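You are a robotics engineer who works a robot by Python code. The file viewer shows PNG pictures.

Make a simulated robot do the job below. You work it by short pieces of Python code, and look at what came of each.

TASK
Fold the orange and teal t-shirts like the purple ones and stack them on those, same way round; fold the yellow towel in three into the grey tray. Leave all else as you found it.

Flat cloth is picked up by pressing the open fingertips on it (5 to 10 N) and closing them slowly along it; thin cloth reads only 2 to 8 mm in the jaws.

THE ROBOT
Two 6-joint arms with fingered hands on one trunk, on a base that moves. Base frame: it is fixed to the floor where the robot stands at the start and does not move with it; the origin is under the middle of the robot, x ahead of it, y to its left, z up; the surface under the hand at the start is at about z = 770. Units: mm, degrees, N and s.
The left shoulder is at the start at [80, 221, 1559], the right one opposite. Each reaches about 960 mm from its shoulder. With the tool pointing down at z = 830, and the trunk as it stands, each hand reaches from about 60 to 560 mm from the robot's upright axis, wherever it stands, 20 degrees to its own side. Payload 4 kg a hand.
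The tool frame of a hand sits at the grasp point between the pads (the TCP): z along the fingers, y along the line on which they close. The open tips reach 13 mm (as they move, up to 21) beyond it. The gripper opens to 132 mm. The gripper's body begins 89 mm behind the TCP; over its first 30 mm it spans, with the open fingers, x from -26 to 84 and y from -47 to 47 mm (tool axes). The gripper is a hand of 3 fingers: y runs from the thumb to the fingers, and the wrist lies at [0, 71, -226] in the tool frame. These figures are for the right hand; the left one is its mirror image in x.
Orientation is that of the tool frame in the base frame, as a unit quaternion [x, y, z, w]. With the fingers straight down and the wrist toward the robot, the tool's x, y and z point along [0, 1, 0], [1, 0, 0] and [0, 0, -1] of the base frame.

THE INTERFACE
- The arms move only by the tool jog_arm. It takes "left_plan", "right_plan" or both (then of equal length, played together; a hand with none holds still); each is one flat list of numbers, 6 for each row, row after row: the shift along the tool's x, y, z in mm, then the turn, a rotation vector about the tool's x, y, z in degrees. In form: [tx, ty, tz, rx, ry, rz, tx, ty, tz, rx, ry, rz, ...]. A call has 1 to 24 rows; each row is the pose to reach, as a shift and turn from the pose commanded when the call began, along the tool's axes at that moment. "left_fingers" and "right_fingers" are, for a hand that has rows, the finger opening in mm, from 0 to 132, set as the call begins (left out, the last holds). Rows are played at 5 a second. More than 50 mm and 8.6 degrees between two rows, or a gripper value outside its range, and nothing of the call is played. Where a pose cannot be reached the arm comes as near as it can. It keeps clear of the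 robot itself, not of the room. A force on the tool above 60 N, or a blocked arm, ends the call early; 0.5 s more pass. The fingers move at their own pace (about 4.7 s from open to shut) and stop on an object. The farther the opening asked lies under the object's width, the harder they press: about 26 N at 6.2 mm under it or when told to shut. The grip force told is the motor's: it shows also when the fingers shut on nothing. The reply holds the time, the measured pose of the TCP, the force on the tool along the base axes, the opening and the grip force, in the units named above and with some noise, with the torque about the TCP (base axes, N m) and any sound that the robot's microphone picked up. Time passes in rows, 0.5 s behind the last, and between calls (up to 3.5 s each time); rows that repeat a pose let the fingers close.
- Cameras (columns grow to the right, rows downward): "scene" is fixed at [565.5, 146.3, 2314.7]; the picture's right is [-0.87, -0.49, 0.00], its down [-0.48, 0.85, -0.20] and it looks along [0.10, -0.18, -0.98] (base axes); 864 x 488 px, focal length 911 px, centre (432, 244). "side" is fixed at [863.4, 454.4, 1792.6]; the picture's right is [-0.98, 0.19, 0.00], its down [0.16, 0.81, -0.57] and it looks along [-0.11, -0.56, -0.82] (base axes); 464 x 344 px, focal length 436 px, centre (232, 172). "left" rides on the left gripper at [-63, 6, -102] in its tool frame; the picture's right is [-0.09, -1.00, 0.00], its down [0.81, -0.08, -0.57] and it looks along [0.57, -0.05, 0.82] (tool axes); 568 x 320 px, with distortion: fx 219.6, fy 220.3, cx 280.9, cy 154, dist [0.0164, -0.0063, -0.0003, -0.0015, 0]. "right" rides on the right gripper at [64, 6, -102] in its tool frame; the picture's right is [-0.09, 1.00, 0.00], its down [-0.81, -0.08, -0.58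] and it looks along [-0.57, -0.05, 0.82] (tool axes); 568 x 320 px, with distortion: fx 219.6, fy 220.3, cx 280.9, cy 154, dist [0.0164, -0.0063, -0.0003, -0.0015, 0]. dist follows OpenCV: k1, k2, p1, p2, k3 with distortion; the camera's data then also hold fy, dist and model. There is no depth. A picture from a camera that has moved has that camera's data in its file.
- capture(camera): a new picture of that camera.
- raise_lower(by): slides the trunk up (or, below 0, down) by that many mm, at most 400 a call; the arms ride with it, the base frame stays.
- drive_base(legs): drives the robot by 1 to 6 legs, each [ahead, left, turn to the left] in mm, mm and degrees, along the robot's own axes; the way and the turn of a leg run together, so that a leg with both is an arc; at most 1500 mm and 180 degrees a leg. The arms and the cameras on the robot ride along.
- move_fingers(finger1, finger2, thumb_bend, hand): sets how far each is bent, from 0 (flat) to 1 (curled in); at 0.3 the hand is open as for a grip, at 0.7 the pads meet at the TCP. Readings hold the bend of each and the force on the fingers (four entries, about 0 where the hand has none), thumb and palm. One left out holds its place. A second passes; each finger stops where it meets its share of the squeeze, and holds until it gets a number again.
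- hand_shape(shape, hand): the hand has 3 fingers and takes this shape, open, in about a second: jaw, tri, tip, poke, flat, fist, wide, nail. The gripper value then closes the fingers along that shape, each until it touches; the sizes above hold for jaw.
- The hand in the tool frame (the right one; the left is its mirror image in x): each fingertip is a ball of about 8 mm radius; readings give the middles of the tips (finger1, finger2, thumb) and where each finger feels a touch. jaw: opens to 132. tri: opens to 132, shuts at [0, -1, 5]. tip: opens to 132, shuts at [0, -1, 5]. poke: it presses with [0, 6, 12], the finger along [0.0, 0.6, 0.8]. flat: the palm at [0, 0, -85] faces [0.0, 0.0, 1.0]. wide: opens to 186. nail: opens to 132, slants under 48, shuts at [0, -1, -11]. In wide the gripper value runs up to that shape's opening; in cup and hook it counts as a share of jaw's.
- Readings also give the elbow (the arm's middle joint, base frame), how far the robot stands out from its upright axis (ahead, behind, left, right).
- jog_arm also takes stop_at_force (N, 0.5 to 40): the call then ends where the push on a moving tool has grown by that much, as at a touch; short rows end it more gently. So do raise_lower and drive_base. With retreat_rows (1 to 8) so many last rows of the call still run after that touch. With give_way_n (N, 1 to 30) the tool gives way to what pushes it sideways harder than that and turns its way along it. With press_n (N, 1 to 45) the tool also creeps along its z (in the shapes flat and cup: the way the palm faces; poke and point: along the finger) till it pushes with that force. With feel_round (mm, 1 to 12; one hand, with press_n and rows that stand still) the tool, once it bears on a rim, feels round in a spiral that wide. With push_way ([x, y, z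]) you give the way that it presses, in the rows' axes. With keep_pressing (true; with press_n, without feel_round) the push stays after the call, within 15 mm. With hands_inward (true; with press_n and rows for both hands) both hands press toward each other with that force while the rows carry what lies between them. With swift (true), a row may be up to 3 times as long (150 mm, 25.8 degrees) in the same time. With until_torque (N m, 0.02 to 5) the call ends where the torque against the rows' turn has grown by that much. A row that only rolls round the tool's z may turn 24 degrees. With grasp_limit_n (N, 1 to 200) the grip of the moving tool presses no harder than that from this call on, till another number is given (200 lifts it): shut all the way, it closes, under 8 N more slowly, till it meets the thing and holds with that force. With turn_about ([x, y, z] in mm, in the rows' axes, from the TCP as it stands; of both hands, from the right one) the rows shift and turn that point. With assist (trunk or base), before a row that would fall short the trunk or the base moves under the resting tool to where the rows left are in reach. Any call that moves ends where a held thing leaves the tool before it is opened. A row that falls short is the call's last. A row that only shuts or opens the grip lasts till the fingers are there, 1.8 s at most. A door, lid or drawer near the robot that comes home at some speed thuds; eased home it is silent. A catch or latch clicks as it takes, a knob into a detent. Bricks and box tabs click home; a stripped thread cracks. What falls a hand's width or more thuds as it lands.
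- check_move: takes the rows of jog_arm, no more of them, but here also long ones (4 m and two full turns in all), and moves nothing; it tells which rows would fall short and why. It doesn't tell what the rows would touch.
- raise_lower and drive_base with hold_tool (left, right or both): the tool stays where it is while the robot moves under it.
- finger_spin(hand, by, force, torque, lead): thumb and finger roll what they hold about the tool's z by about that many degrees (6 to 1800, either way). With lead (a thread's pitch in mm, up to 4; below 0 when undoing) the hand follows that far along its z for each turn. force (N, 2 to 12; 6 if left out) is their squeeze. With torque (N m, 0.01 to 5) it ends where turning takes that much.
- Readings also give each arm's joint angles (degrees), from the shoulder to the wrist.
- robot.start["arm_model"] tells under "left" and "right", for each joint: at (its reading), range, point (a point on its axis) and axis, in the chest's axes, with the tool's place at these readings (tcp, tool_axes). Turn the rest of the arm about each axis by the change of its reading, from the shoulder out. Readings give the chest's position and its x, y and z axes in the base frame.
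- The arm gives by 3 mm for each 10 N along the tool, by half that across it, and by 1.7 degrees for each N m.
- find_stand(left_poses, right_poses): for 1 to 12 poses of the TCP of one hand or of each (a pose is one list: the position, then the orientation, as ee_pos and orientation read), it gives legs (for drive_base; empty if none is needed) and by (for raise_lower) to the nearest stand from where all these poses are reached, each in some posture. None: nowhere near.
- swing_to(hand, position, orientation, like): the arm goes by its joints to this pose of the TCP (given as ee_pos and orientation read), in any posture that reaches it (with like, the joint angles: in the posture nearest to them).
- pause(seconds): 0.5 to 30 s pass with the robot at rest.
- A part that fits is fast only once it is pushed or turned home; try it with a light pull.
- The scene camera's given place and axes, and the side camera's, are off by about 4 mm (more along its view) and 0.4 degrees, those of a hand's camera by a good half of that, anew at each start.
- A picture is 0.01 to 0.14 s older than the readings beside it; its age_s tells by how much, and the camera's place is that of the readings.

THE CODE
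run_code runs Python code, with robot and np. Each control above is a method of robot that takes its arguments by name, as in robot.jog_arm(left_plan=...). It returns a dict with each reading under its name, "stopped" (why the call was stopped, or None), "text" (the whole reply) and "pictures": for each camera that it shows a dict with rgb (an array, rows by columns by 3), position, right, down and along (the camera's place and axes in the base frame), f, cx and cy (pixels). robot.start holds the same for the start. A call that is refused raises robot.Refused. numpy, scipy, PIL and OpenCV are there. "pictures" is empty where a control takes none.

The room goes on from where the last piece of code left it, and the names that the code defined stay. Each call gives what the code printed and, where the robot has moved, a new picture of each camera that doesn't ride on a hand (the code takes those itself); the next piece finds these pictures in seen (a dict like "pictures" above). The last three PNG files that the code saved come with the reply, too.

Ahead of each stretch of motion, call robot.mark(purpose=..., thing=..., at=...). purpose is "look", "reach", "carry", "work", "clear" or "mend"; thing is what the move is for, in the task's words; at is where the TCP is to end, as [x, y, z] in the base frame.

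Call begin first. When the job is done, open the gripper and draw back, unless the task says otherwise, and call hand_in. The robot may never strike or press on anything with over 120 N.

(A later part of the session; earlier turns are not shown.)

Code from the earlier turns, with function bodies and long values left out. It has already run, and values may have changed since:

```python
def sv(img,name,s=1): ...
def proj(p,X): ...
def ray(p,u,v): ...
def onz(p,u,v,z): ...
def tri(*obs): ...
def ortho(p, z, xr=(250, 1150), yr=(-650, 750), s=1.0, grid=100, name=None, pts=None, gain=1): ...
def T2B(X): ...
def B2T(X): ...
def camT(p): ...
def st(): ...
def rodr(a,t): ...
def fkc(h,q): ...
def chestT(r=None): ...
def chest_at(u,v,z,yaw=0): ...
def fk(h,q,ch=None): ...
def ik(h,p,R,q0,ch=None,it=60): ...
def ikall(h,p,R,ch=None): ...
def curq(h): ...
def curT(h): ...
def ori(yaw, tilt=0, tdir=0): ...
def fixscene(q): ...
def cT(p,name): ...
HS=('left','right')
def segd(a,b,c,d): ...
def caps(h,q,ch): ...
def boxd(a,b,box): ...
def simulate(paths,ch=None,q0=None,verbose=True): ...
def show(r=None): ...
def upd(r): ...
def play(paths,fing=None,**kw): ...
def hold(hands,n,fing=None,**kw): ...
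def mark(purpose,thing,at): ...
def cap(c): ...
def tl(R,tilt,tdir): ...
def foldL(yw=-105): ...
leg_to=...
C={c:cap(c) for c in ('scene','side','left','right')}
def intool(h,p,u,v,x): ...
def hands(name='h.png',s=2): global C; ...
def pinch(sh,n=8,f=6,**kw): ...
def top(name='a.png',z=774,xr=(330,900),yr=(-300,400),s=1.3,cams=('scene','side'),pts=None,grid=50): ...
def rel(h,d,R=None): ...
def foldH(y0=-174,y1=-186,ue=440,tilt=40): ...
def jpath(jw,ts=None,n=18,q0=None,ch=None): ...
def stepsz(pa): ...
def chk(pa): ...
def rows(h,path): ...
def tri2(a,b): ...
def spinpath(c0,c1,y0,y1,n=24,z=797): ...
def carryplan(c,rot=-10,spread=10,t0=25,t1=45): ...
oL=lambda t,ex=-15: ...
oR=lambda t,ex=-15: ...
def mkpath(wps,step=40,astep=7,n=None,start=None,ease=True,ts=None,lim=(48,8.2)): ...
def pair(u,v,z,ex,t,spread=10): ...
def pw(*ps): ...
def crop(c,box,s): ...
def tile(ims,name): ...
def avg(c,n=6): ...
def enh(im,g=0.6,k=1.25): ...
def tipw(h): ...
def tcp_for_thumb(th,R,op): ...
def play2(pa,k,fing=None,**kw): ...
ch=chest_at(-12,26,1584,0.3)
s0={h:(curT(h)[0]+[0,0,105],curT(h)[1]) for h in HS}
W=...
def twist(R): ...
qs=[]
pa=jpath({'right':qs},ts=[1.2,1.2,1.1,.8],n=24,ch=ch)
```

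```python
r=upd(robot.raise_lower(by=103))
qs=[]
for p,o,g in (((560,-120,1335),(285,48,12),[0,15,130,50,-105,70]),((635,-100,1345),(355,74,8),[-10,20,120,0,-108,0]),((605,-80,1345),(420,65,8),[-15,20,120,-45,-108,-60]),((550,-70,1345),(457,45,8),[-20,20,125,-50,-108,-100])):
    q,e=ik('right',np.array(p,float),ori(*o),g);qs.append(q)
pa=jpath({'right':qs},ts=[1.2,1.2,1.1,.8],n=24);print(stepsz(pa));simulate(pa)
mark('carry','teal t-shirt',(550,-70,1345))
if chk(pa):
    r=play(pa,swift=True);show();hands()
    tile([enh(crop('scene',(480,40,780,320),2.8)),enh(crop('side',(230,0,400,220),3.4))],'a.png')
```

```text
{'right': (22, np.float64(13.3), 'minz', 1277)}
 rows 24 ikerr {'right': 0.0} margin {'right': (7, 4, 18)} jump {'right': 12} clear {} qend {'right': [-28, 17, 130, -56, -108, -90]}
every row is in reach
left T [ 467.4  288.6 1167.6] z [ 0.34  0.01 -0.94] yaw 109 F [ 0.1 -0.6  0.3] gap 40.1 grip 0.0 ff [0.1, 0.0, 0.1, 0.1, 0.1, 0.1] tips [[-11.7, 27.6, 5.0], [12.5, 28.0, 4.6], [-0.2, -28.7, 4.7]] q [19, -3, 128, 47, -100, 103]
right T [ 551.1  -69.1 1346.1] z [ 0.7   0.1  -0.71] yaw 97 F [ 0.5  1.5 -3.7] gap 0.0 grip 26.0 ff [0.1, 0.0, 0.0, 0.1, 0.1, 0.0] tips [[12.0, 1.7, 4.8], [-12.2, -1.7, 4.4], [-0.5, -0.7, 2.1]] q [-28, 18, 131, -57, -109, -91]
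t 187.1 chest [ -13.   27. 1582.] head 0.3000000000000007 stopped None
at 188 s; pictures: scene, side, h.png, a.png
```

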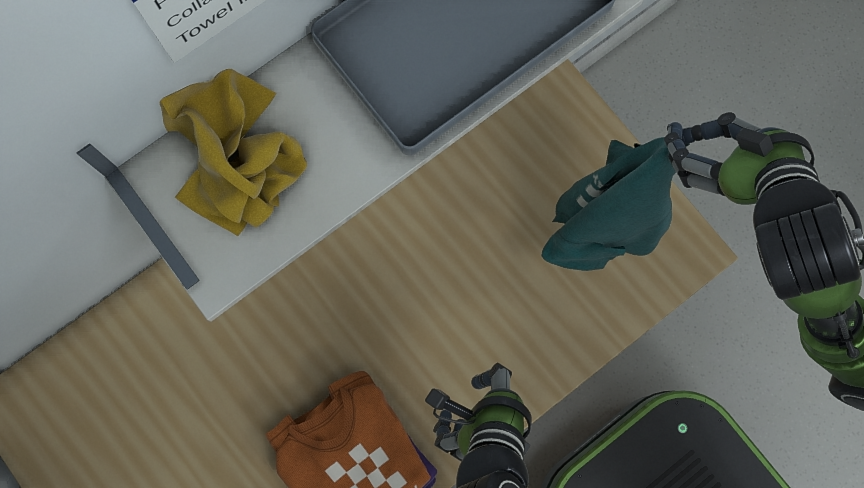

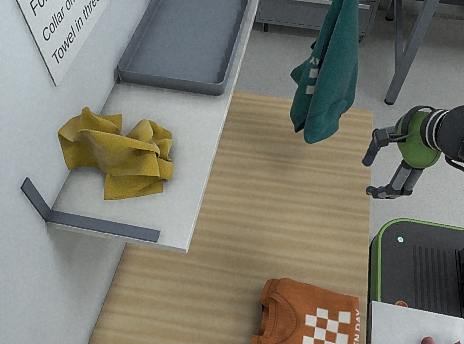

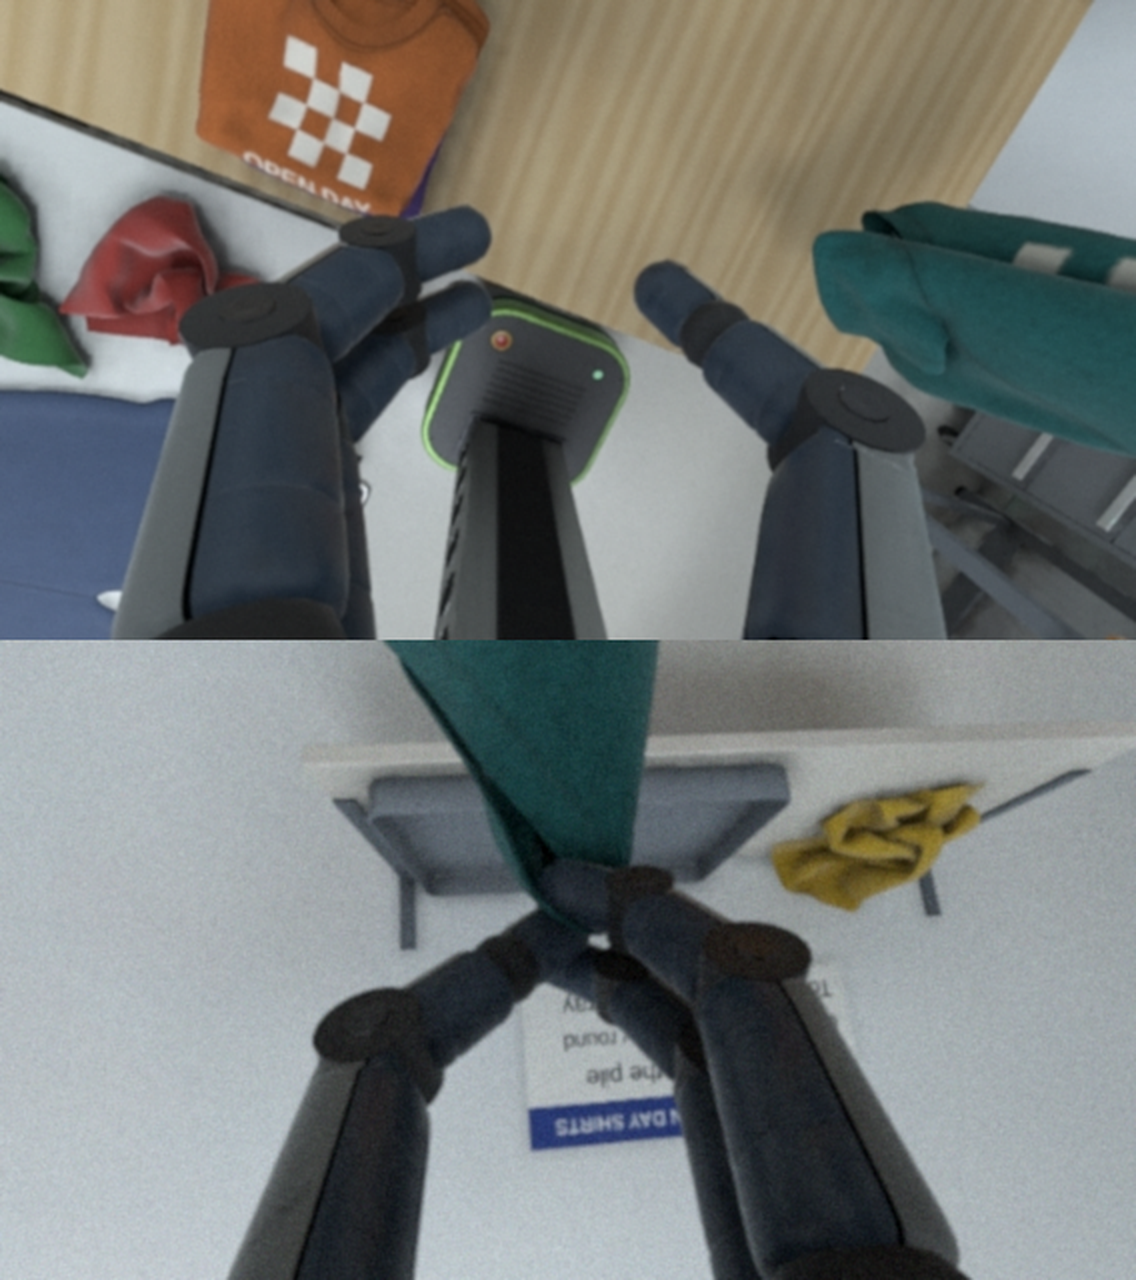

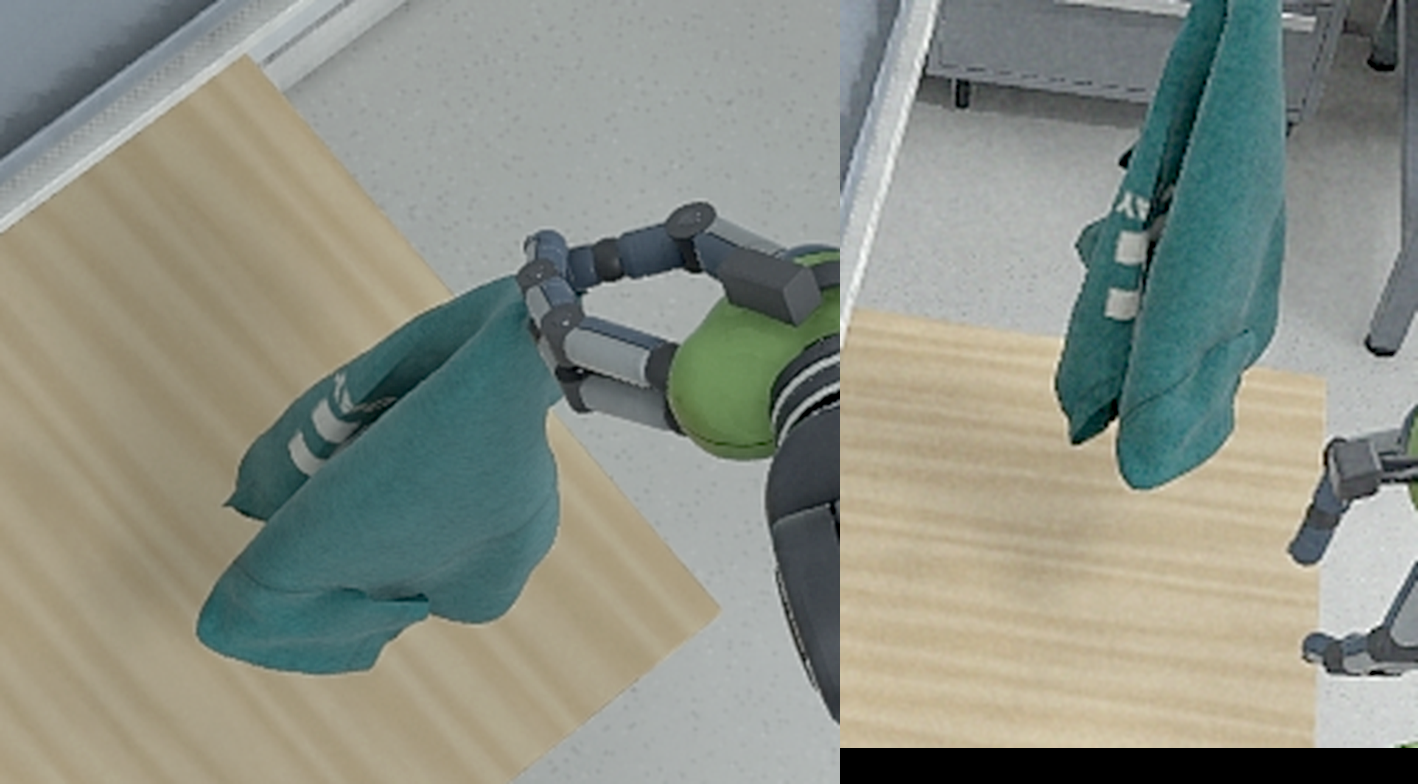

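```python
for c in ('scene','side','right','left'):C[c]=avg(c,3)
print(st()['time_s'])
tile([enh(crop('scene',(520,100,720,300),3.8)),enh(crop('side',(260,0,390,160),4.8))],'a.png')
tile([enh(crop('right',(170,0,370,180),4)),enh(crop('left',(390,80,568,250),4))],'b.png')
```

```text
187.1
at 192 s; pictures: a.png, b.png
```

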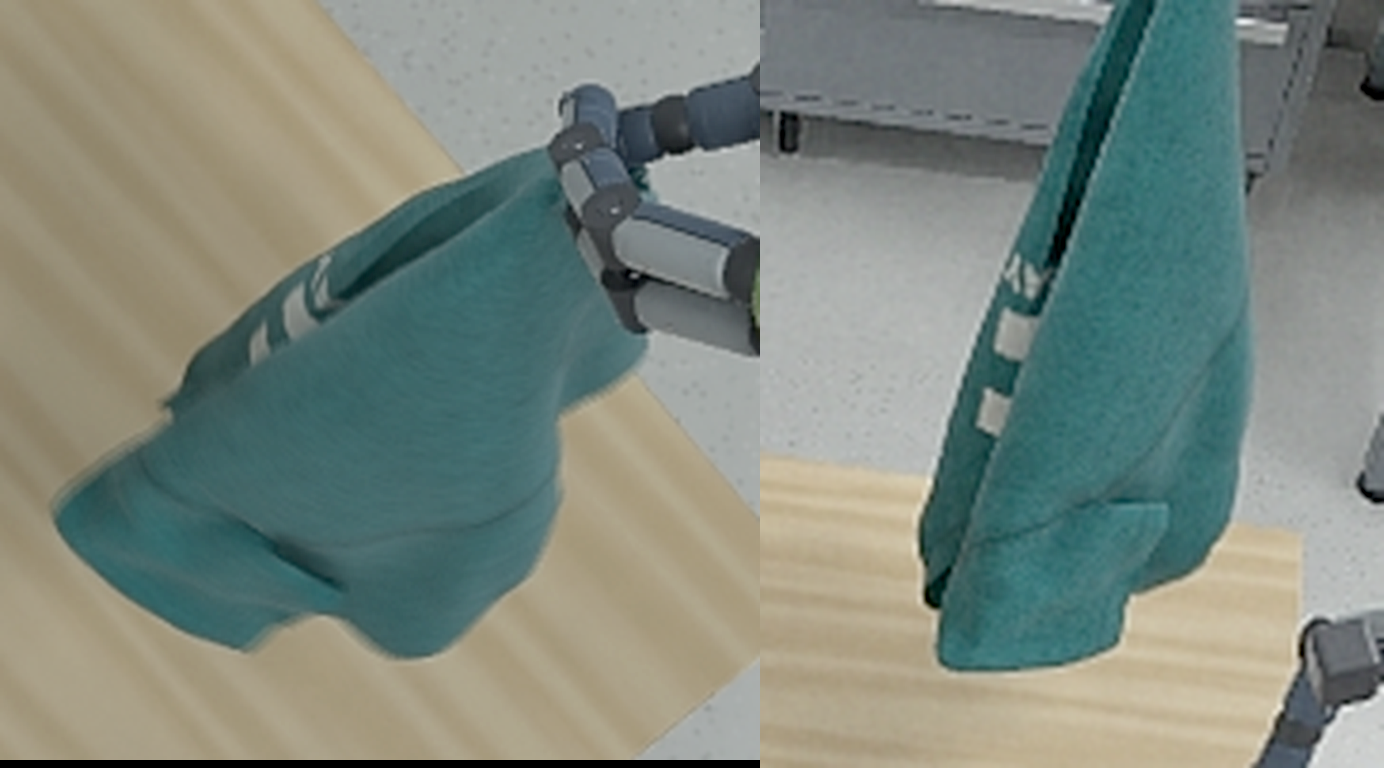

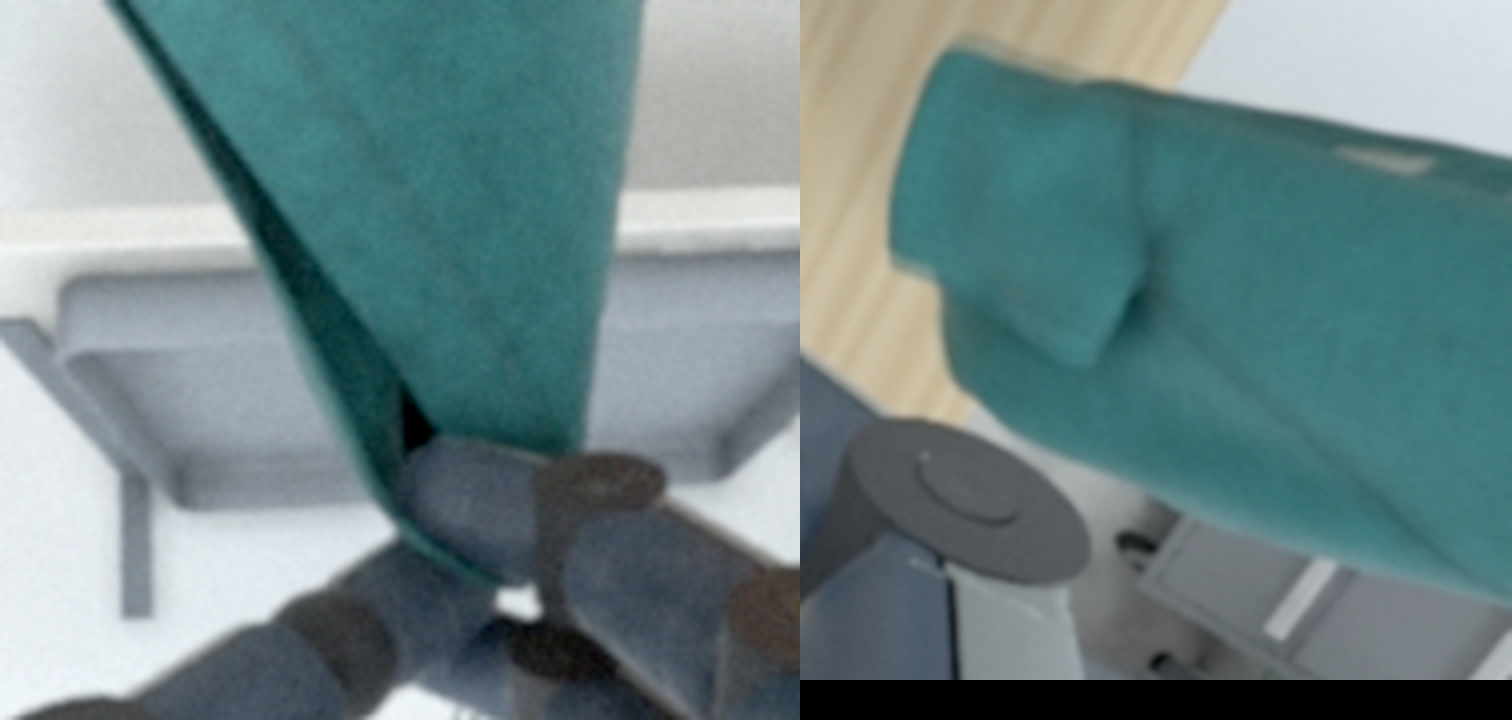

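```python
show()
import inspect
```

```text
left T [ 467.4  288.6 1167.6] z [ 0.34  0.01 -0.94] yaw 109 F [ 0.1 -0.6  0.3] gap 40.1 grip 0.0 ff [0.1, 0.0, 0.1, 0.1, 0.1, 0.1] tips [[-11.7, 27.6, 5.0], [12.5, 28.0, 4.6], [-0.2, -28.7, 4.7]] q [19, -3, 128, 47, -100, 103]
right T [ 551.1  -69.1 1346.1] z [ 0.7   0.1  -0.71] yaw 97 F [ 0.5  1.5 -3.7] gap 0.0 grip 26.0 ff [0.1, 0.0, 0.0, 0.1, 0.1, 0.0] tips [[12.0, 1.7, 4.8], [-12.2, -1.7, 4.4], [-0.5, -0.7, 2.1]] q [-28, 18, 131, -57, -109, -91]
t 187.1 chest [ -13.   27. 1582.] head 0.3000000000000007 stopped None
at 192 s; pictures: none, as the robot has not moved
```

```python
hands()
sc=avg('scene',4); sd=avg('side',4)
print(sc.keys())
sv(sc['rgb'],'a.png',2); sv(sd['rgb'],'b.png',3)
```

```text
dict_keys(['position', 'right', 'down', 'along', 'f', 'cx', 'cy', 'age_s', 'rgb'])
at 198 s; pictures: h.png, a.png, b.png
```

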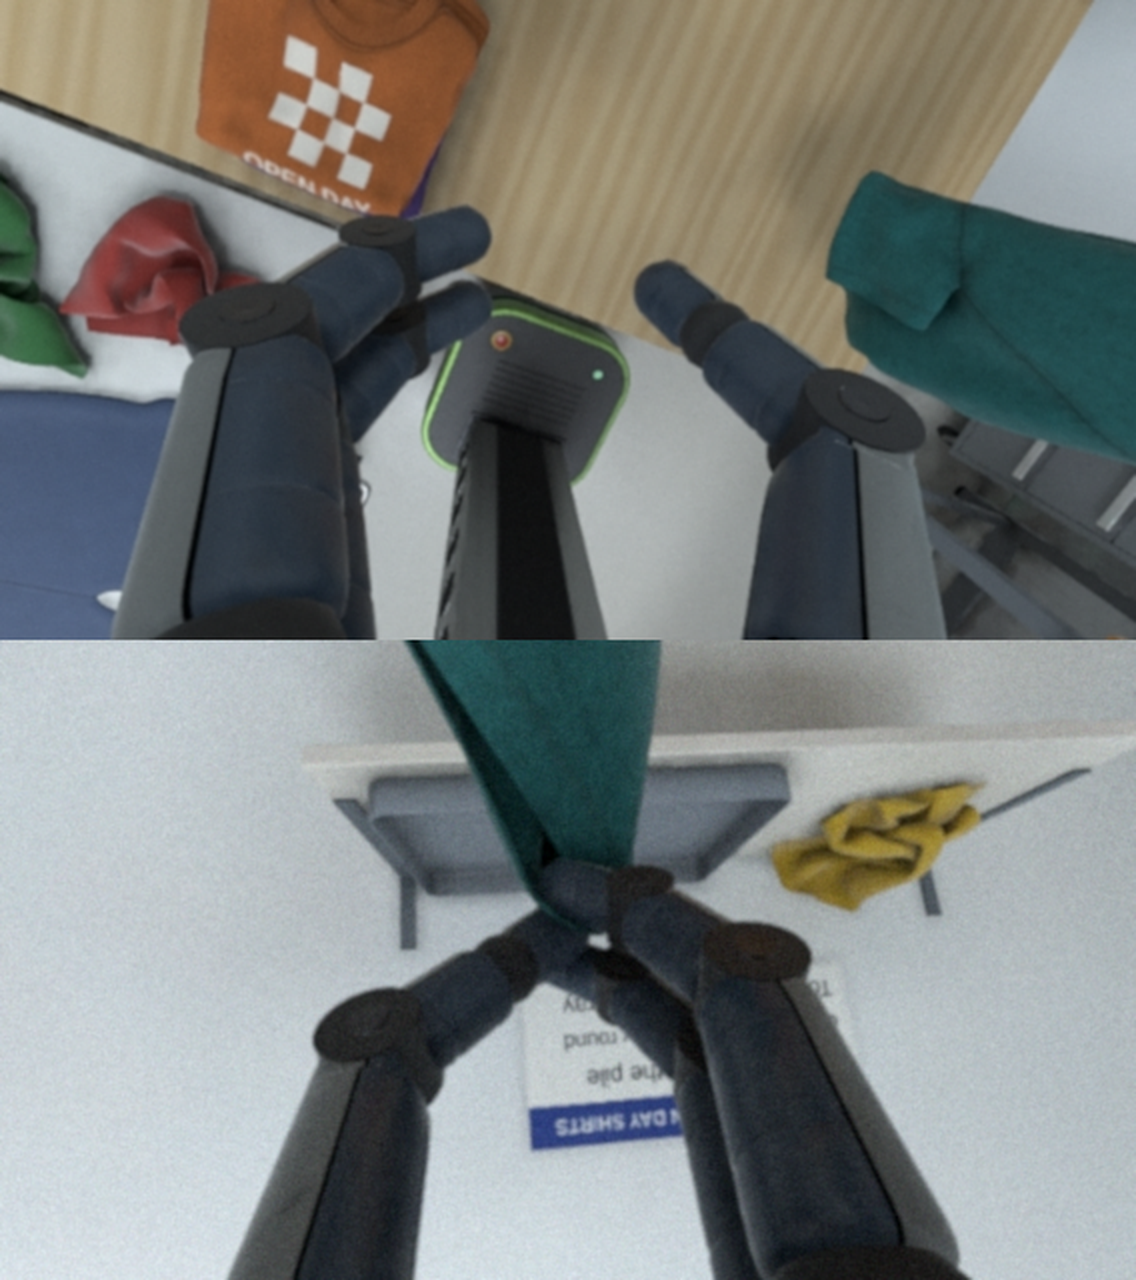

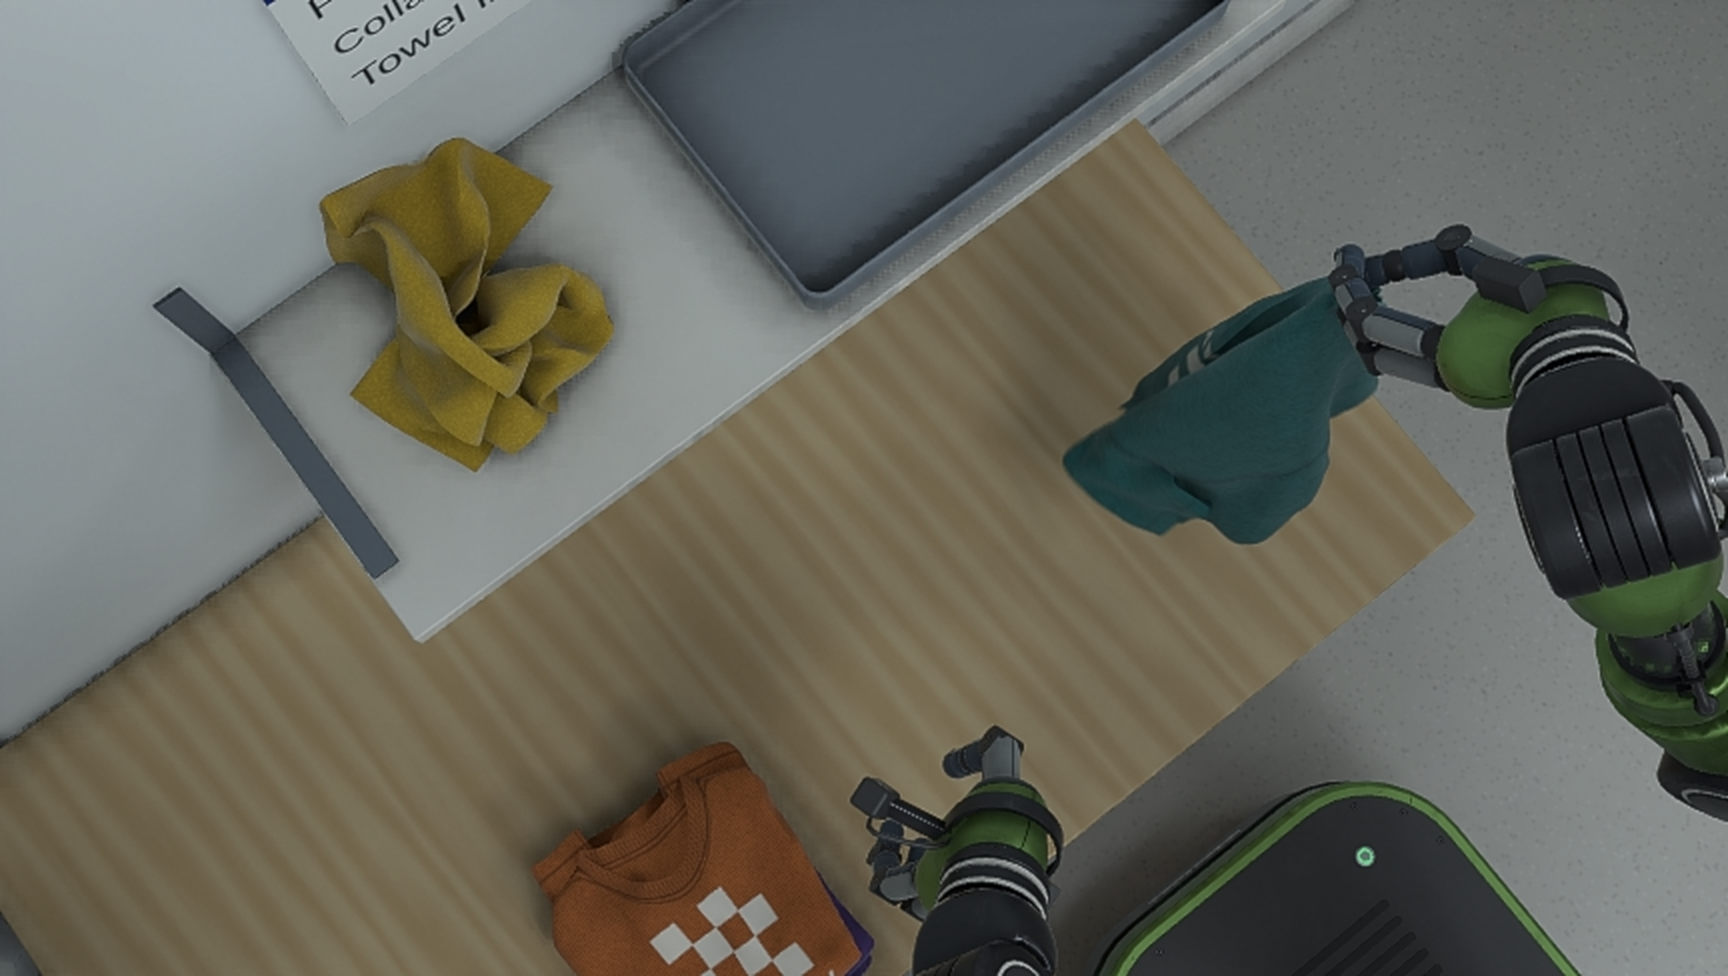

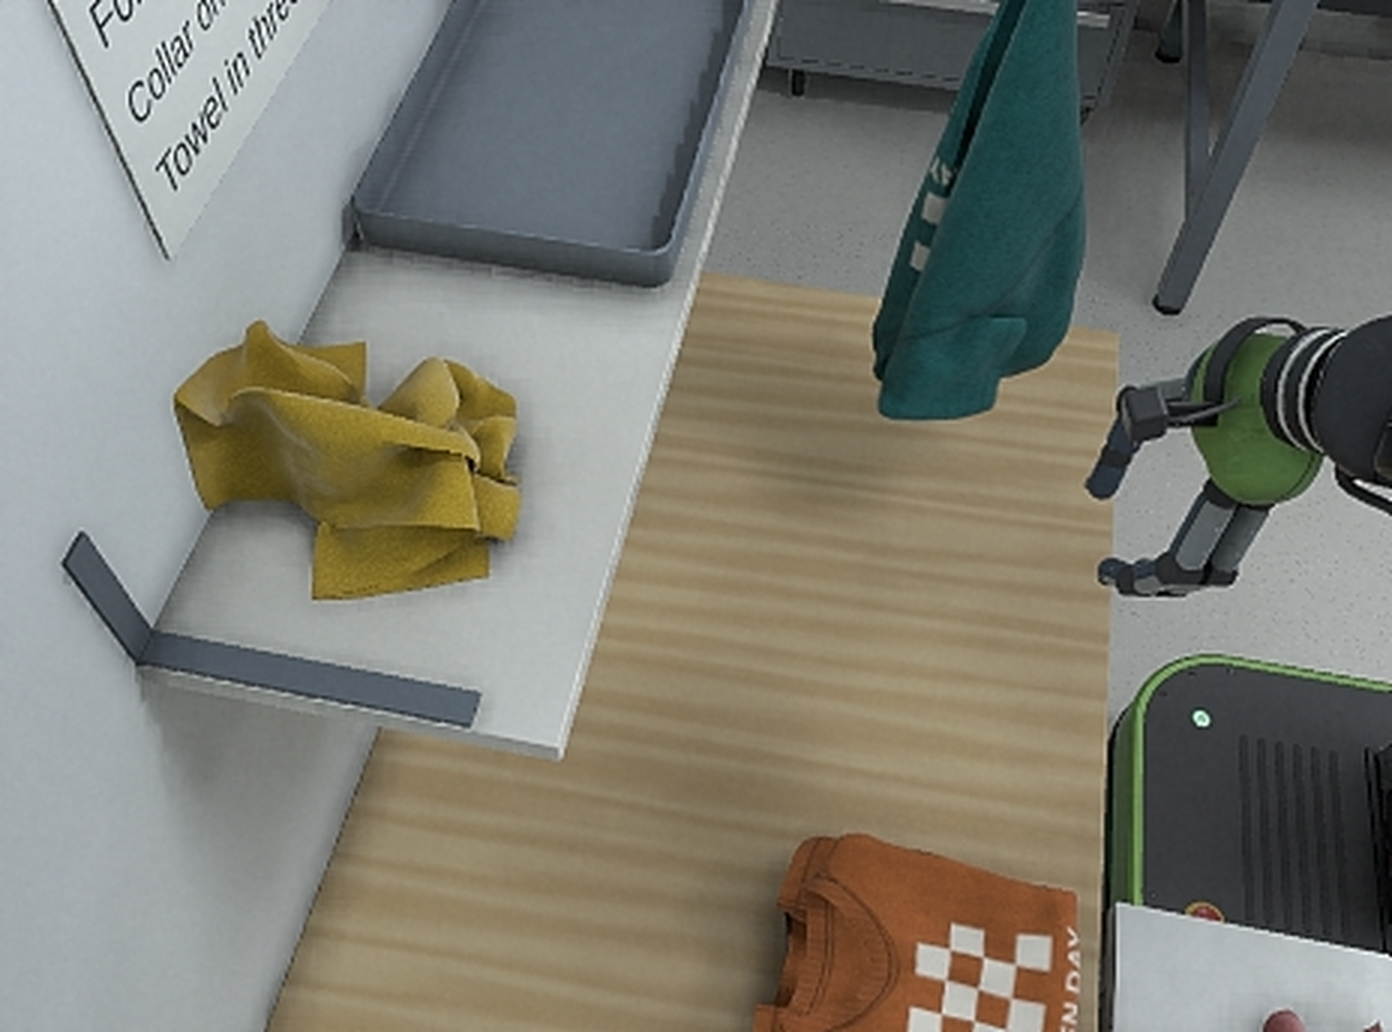

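```python
from PIL import Image
def cr(p,box,s,g=0.55,k=1.5):
    a=np.asarray(p['rgb']).astype(float)[box[1]:box[3],box[0]:box[2]]
    a=np.clip((a/255)**g*k*255-60,0,255).astype(np.uint8)
    return Image.fromarray(a).resize((a.shape[1]*s,a.shape[0]*s),Image.BICUBIC)
cr(sc,(520,100,780,290),6).save('a.png')
cr(sd,(275,0,385,150),7).save('b.png')
print(sc['position'],sd['position'],C['left']['position'],C['right']['position'])
```

```text
[ 463.38153053  355.62831322 2314.7       ] [ 617.21566569  755.63466175 1792.6       ] [ 487.28546661  315.6937187  1283.8       ] [ 434.50201514  -77.70359605 1374.3       ]
at 198 s; pictures: a.png, b.png
```

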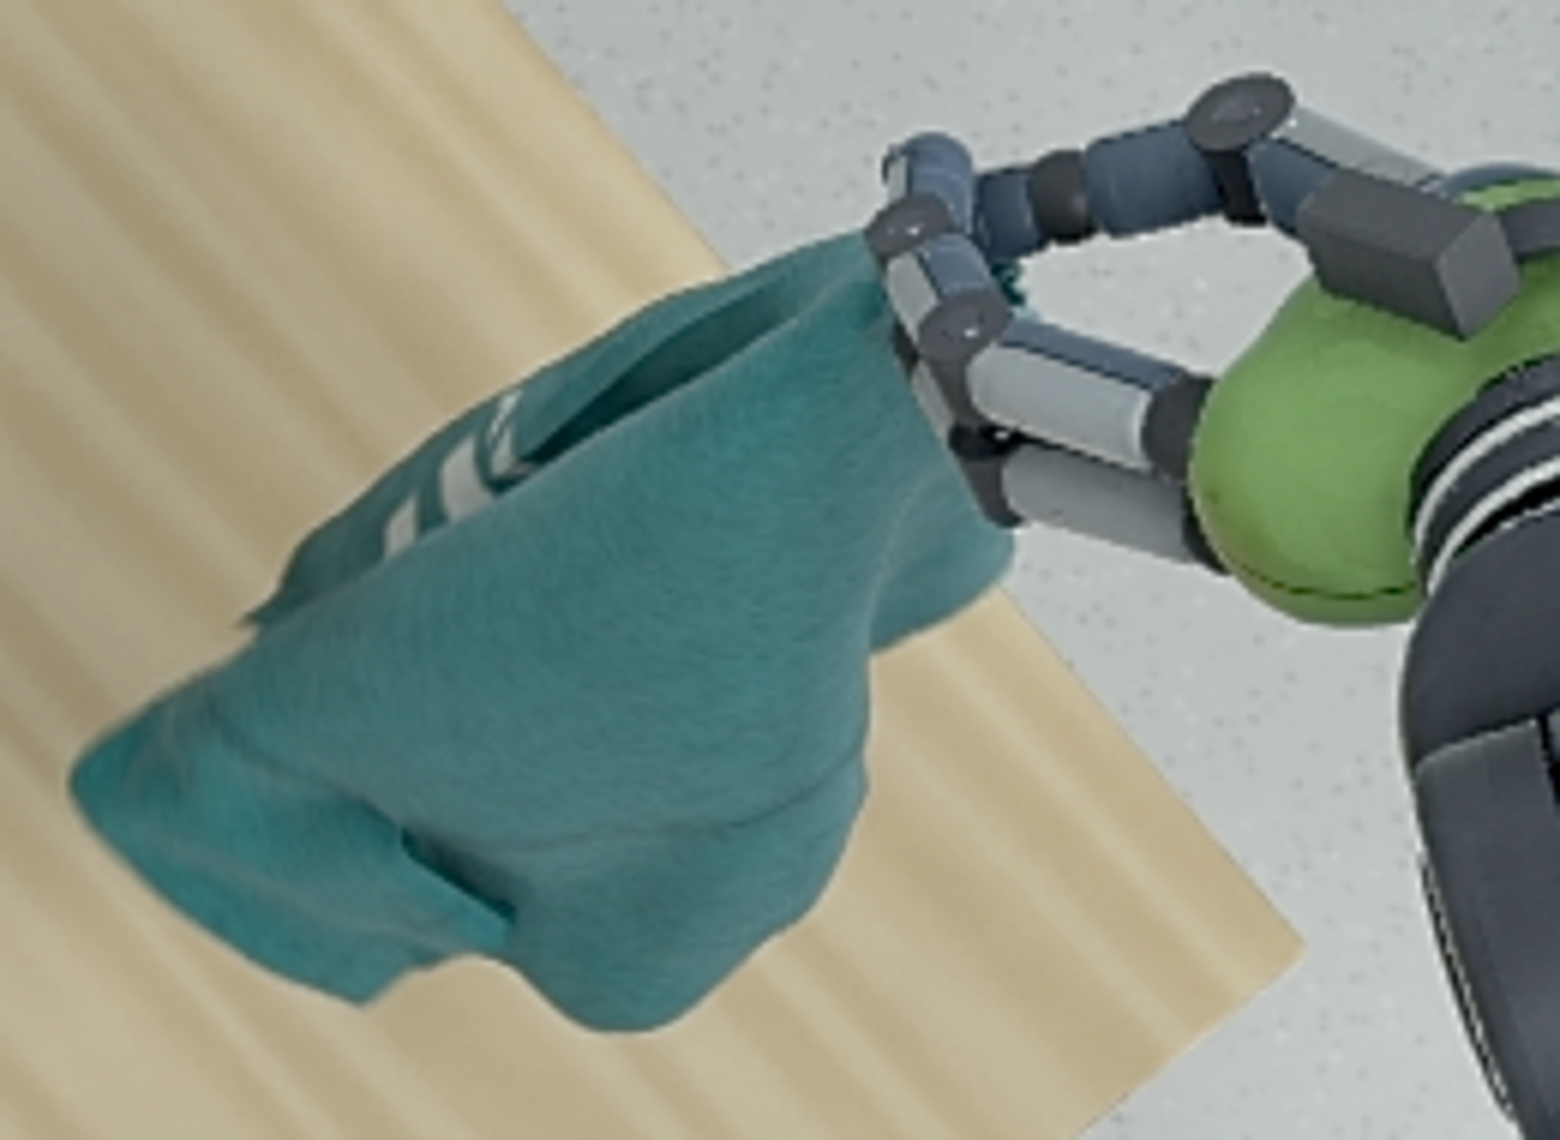

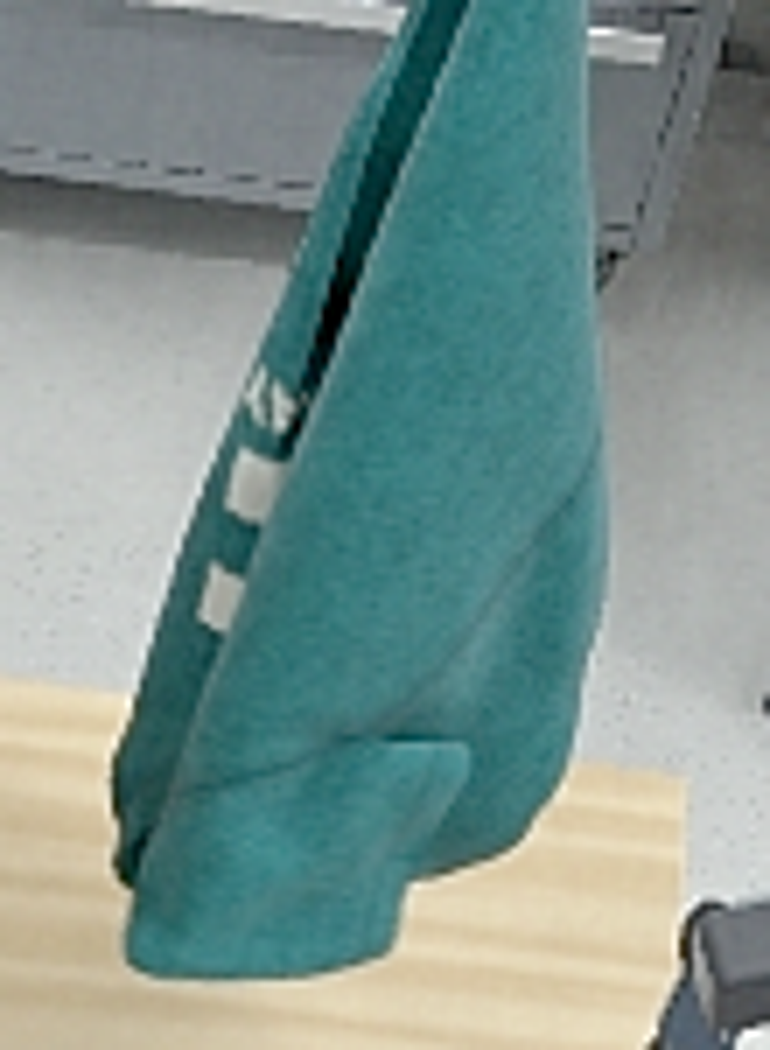

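```python
def S6(x,y): return (sc,520+x/6-0.5+1/12,100+y/6-0.5+1/12)
def D7(x,y): return (sd,275+x/7-0.5+1/14,y/7-0.5+1/14)
def L2(x,y): return (C['left'],x/2,y/2)
print('armpit',tri(S6(405,830),D7(350,740),L2(962,283)))
print('sleeve tip',tri(S6(512,915),D7(468,750),L2(930,330)))
print('seam sil',tri(S6(865,760),D7(600,450)))
for z in [950,1000,1050,1100]:
    print(z,onz(*S6(865,760),z).round(),onz(*D7(600,450),z).round(),onz(*L2(1136,455),z).round(),'lobe',onz(*S6(1010,550),z).round(), 'lobe2',onz(*S6(620,1030),z-100).round())
print(curT('right')[0])
```

```text
armpit (array([ 549.6,   -4.6, 1025.6]), [3.0, 1.8, 2.3])
sleeve tip (array([ 513.3,  -12.8, 1020.1]), [1.9, 3.3, 1.6])
seam sil (array([ 488.9,  -77.4, 1101.4]), [1.5, 1.5])
950 [ 494. -132.  950.] [ 459. -259.  950.] [ 499. -454.  950.] lobe [ 513. -198.  950.] lobe2 [479. -65. 850.]
1000 [ 493. -114. 1000.] [ 469. -199. 1000.] [ 497. -339. 1000.] lobe [ 511. -178. 1000.] lobe2 [479. -51. 900.]
1050 [ 491.  -96. 1050.] [ 478. -139. 1050.] [ 496. -223. 1050.] lobe [ 510. -158. 1050.] lobe2 [478. -36. 950.]
1100 [ 490.  -78. 1100.] [ 487.  -79. 1100.] [ 494. -108. 1100.] lobe [ 508. -137. 1100.] lobe2 [ 478.  -22. 1000.]
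[ 551.09339285  -69.06064261 1346.1       ]
at 198 s; pictures: none, as the robot has not moved
```

```python
g=curT('right')[0]
def rep(n,*o):
    X,e=tri(*o); print(n,X,e,'dist',np.linalg.norm(X-g).round()); return X
a=rep('sleeve top corner',S6(70,785),D7(132,965),L2(877,173))
b=rep('sleeve low',S6(362,1003),D7(392,950),L2(829,276))
c=rep('sleeve tip',S6(512,915),D7(468,750),L2(930,330))
d=rep('shoulder seam',S6(215,700),D7(175,795),L2(966,203))
e=rep('armpit',S6(405,830),D7(350,740),L2(962,283))
rep('sq1',S6(465,478),D7(255,485)); rep('sq2',S6(400,530),D7(218,597)); rep('text',S6(505,440),D7(272,402))
print(np.linalg.norm(a-b),np.linalg.norm(b-c),np.linalg.norm(c-e),np.linalg.norm(d-e),np.linalg.norm(a-d))
im=Image.fromarray(C['left']['rgb']).crop((400,70,568,250)); im=enh(im.resize((168*6,180*6),Image.BICUBIC),0.6,1.5); im.save('a.png')
r=avg('right',6); im=Image.fromarray(r['rgb']).crop((180,0,380,200)); im=enh(im.resize((1200,1200),Image.BICUBIC),0.5,1.5); im.save('b.png')
```

```text
sleeve top corner [613.2  34.1 941.3] [1.7, 5.9, 4.4] dist 422.0
sleeve low [523.6   9.  933.9] [1.9, 4.8, 4.8] dist 420.0
sleeve tip [ 513.3  -12.8 1020.1] [1.9, 3.3, 1.6] dist 333.0
shoulder seam [604.7   4.9 999.7] [2.4, 4.4, 3.8] dist 358.0
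armpit [ 549.6   -4.6 1025.6] [3.0, 1.8, 2.3] dist 327.0
sq1 [ 598.4  -52.5 1087.3] [0.7, 0.7] dist 264.0
sq2 [ 603.4  -47.6 1039.5] [0.4, 0.4] dist 312.0
text [ 597.1  -54.6 1120.8] [0.4, 0.4] dist 230.0
93.34307687236372 89.50849121731417 37.618878239522296 61.62037000862617 65.84413413509218
at 202 s; pictures: a.png, b.png
```

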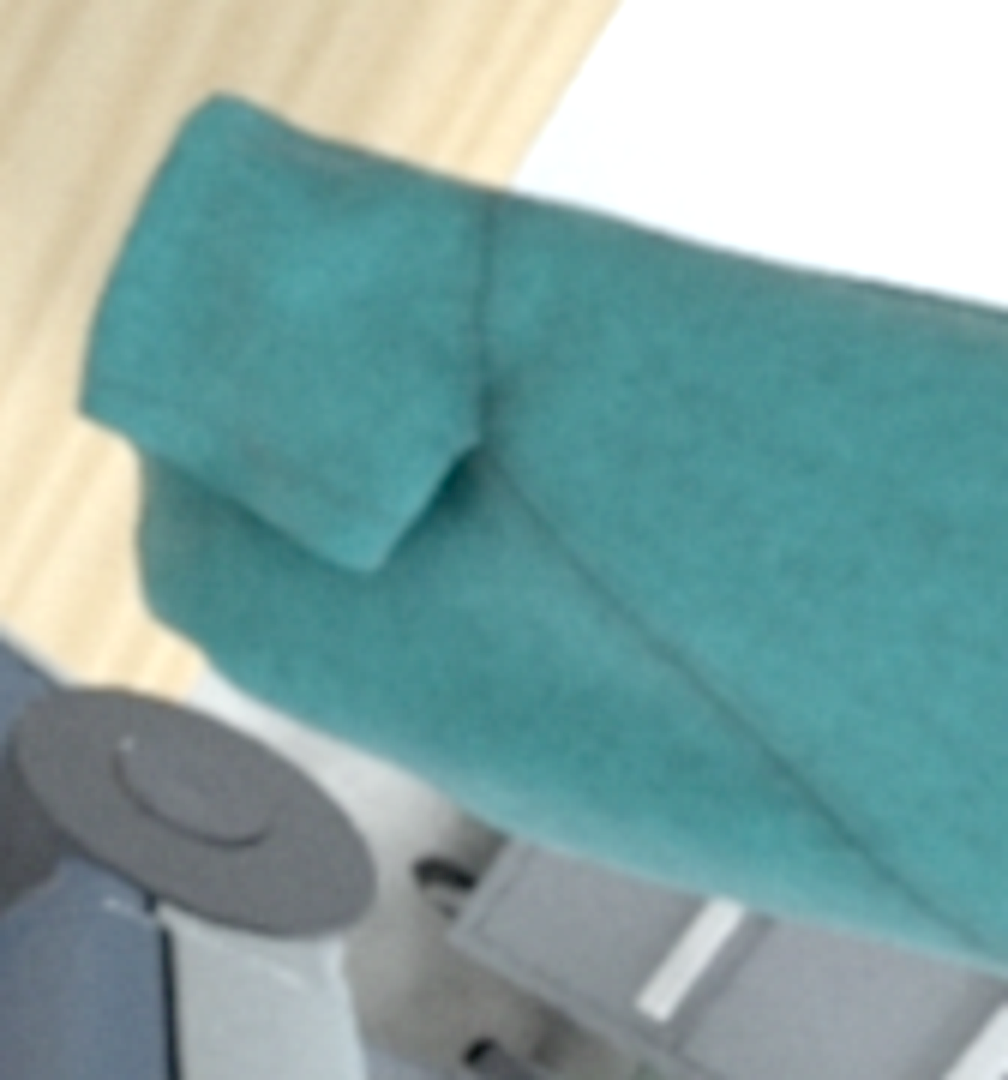

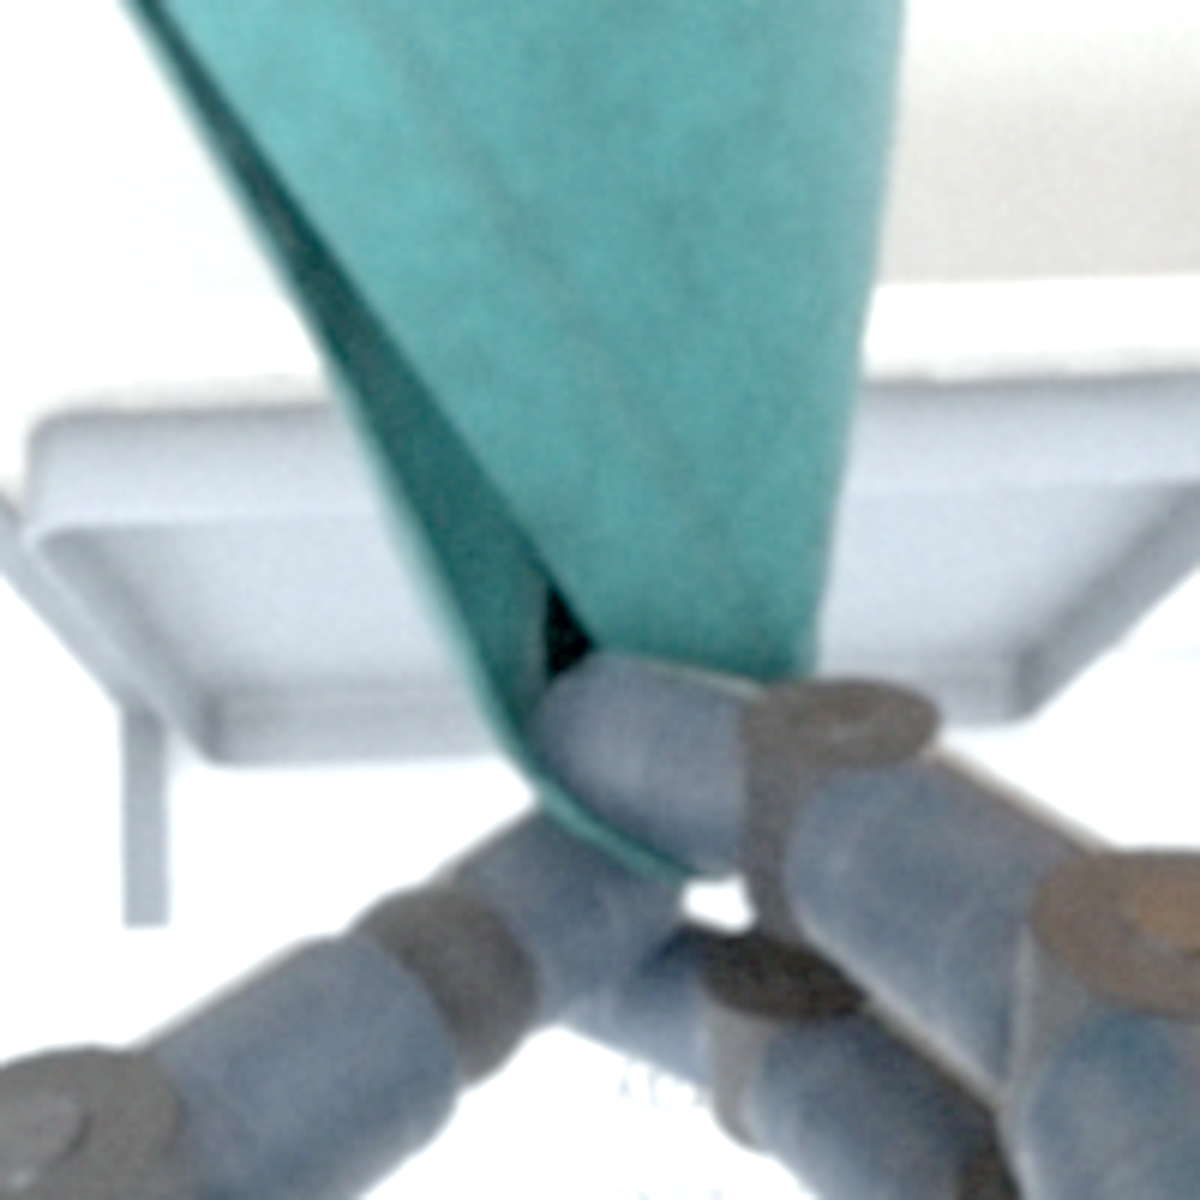

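```python
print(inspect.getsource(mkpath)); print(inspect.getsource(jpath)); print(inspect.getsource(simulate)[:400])
qR=curq('right')
for p in [(430,-40,1260),(330,-20,1190),(300,-10,1150),(300,-30,1120)]:
    for yaw,t in [(97,45),(97,25),(60,25),(30,20),(0,10),(-40,20),(-90,20)]:
        q,e=ik('right',np.array(p,float),ori(yaw,t,5),qR)
        print(p,yaw,t,q.round().astype(int),round(e))
```

```text
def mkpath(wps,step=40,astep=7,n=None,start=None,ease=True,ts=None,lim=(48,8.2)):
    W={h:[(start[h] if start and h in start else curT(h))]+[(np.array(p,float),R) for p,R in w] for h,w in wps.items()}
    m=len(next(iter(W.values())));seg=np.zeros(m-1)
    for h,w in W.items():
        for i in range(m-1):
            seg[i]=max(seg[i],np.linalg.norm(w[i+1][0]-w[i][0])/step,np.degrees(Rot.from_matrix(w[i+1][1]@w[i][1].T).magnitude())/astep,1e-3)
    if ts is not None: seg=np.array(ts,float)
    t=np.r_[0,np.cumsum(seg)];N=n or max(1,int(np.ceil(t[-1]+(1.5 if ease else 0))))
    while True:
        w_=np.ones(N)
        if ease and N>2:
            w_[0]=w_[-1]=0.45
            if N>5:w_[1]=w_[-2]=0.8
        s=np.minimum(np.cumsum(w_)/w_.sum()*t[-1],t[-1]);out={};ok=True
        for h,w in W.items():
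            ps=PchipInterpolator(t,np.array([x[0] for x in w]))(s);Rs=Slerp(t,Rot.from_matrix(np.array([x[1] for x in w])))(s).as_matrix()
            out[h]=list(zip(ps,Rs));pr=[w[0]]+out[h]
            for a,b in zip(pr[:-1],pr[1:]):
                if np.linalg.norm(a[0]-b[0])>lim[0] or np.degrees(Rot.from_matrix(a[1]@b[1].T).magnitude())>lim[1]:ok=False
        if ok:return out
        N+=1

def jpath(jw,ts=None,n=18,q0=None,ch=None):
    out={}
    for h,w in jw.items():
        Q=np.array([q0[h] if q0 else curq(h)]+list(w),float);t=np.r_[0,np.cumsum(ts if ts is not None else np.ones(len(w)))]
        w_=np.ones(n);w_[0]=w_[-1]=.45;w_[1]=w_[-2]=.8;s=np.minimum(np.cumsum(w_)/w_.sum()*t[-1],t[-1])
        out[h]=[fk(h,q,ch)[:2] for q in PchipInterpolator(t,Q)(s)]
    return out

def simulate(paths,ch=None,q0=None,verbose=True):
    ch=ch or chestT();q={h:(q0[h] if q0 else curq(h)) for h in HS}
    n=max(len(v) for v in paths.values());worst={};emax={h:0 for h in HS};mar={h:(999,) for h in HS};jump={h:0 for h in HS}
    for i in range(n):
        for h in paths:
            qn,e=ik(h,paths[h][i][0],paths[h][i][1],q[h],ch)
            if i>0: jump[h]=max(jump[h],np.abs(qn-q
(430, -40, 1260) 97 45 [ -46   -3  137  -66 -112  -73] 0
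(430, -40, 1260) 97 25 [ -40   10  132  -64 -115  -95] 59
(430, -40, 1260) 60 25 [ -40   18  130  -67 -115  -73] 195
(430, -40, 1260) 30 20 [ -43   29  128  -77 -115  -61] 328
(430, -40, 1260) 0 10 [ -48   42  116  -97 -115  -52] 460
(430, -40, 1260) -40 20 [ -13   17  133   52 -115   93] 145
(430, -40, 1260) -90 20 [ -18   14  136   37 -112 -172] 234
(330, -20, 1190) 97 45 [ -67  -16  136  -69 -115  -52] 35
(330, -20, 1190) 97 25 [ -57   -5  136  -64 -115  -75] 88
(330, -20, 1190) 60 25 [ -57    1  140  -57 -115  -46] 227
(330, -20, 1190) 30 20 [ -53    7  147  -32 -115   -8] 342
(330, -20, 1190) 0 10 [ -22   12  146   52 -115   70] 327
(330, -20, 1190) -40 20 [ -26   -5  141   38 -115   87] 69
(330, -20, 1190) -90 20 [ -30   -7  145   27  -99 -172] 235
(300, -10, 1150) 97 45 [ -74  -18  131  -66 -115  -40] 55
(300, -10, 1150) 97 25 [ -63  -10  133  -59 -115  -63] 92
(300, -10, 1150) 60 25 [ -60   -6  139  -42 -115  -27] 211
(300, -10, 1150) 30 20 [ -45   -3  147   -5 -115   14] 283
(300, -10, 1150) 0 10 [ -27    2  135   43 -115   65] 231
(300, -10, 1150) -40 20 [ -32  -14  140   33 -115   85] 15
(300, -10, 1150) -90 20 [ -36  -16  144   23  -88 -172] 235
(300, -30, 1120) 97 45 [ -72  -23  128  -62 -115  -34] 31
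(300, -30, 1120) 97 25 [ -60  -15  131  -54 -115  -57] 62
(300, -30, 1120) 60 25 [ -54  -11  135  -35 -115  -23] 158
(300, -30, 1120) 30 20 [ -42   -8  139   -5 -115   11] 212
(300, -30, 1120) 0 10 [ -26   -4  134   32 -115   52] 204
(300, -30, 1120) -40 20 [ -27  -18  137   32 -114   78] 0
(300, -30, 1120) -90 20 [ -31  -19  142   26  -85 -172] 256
at 202 s; pictures: none, as the robot has not moved
```

```python
pa1=mkpath({'right':[((440,-45,1262),ori(97,50,5)),((325,-25,1165),ori(105,58,8))]},step=36)
q1,_,_,_=simulate(pa1)
ch2=chest_at(-13,27,1582-270,0.3)
qL=curq('left')
st2={'right':fk('right',q1['right'],ch2)[:2],'left':fk('left',qL,ch2)[:2]}
print(st2['right'][0],st2['left'][0])
for wl in [[((420,-20,872),ori(90,50,5)),((530,-12,850),ori(35,55,5)),((640,-5,838),ori(-25,45,5)),((765,10,822),ori(-80,35,5))],
           [((420,-20,872),ori(80,55,5)),((530,-12,850),ori(25,58,5)),((640,-5,838),ori(-30,48,5)),((765,10,822),ori(-85,35,5))]]:
    pa2=mkpath({'right':wl},start=st2,step=30,astep=7.8)
    simulate(pa2,ch2,{'left':qL,'right':q1['right']})
```

```text
rows 10 ikerr {'right': 0.0} margin {'right': (2, 4, 9)} jump {'right': 8} clear {} qend {'right': [-74, -25, 130, -74, -113, -35]}
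[325.35561852 -24.8296182  895.71644203] [463.64966325 288.7715941  900.22030683]
 rows 27 ikerr {'right': 0.0} margin {'right': (4, 4, 0)} jump {'right': 7} clear {} qend {'right': [-12, 36, 56, 41, -64, 70]}
 rows 27 ikerr {'right': 0.3} margin {'right': (4, 4, 0)} jump {'right': 7} clear {} qend {'right': [-12, 35, 57, 42, -61, 73]}
at 202 s; pictures: none, as the robot has not moved
```

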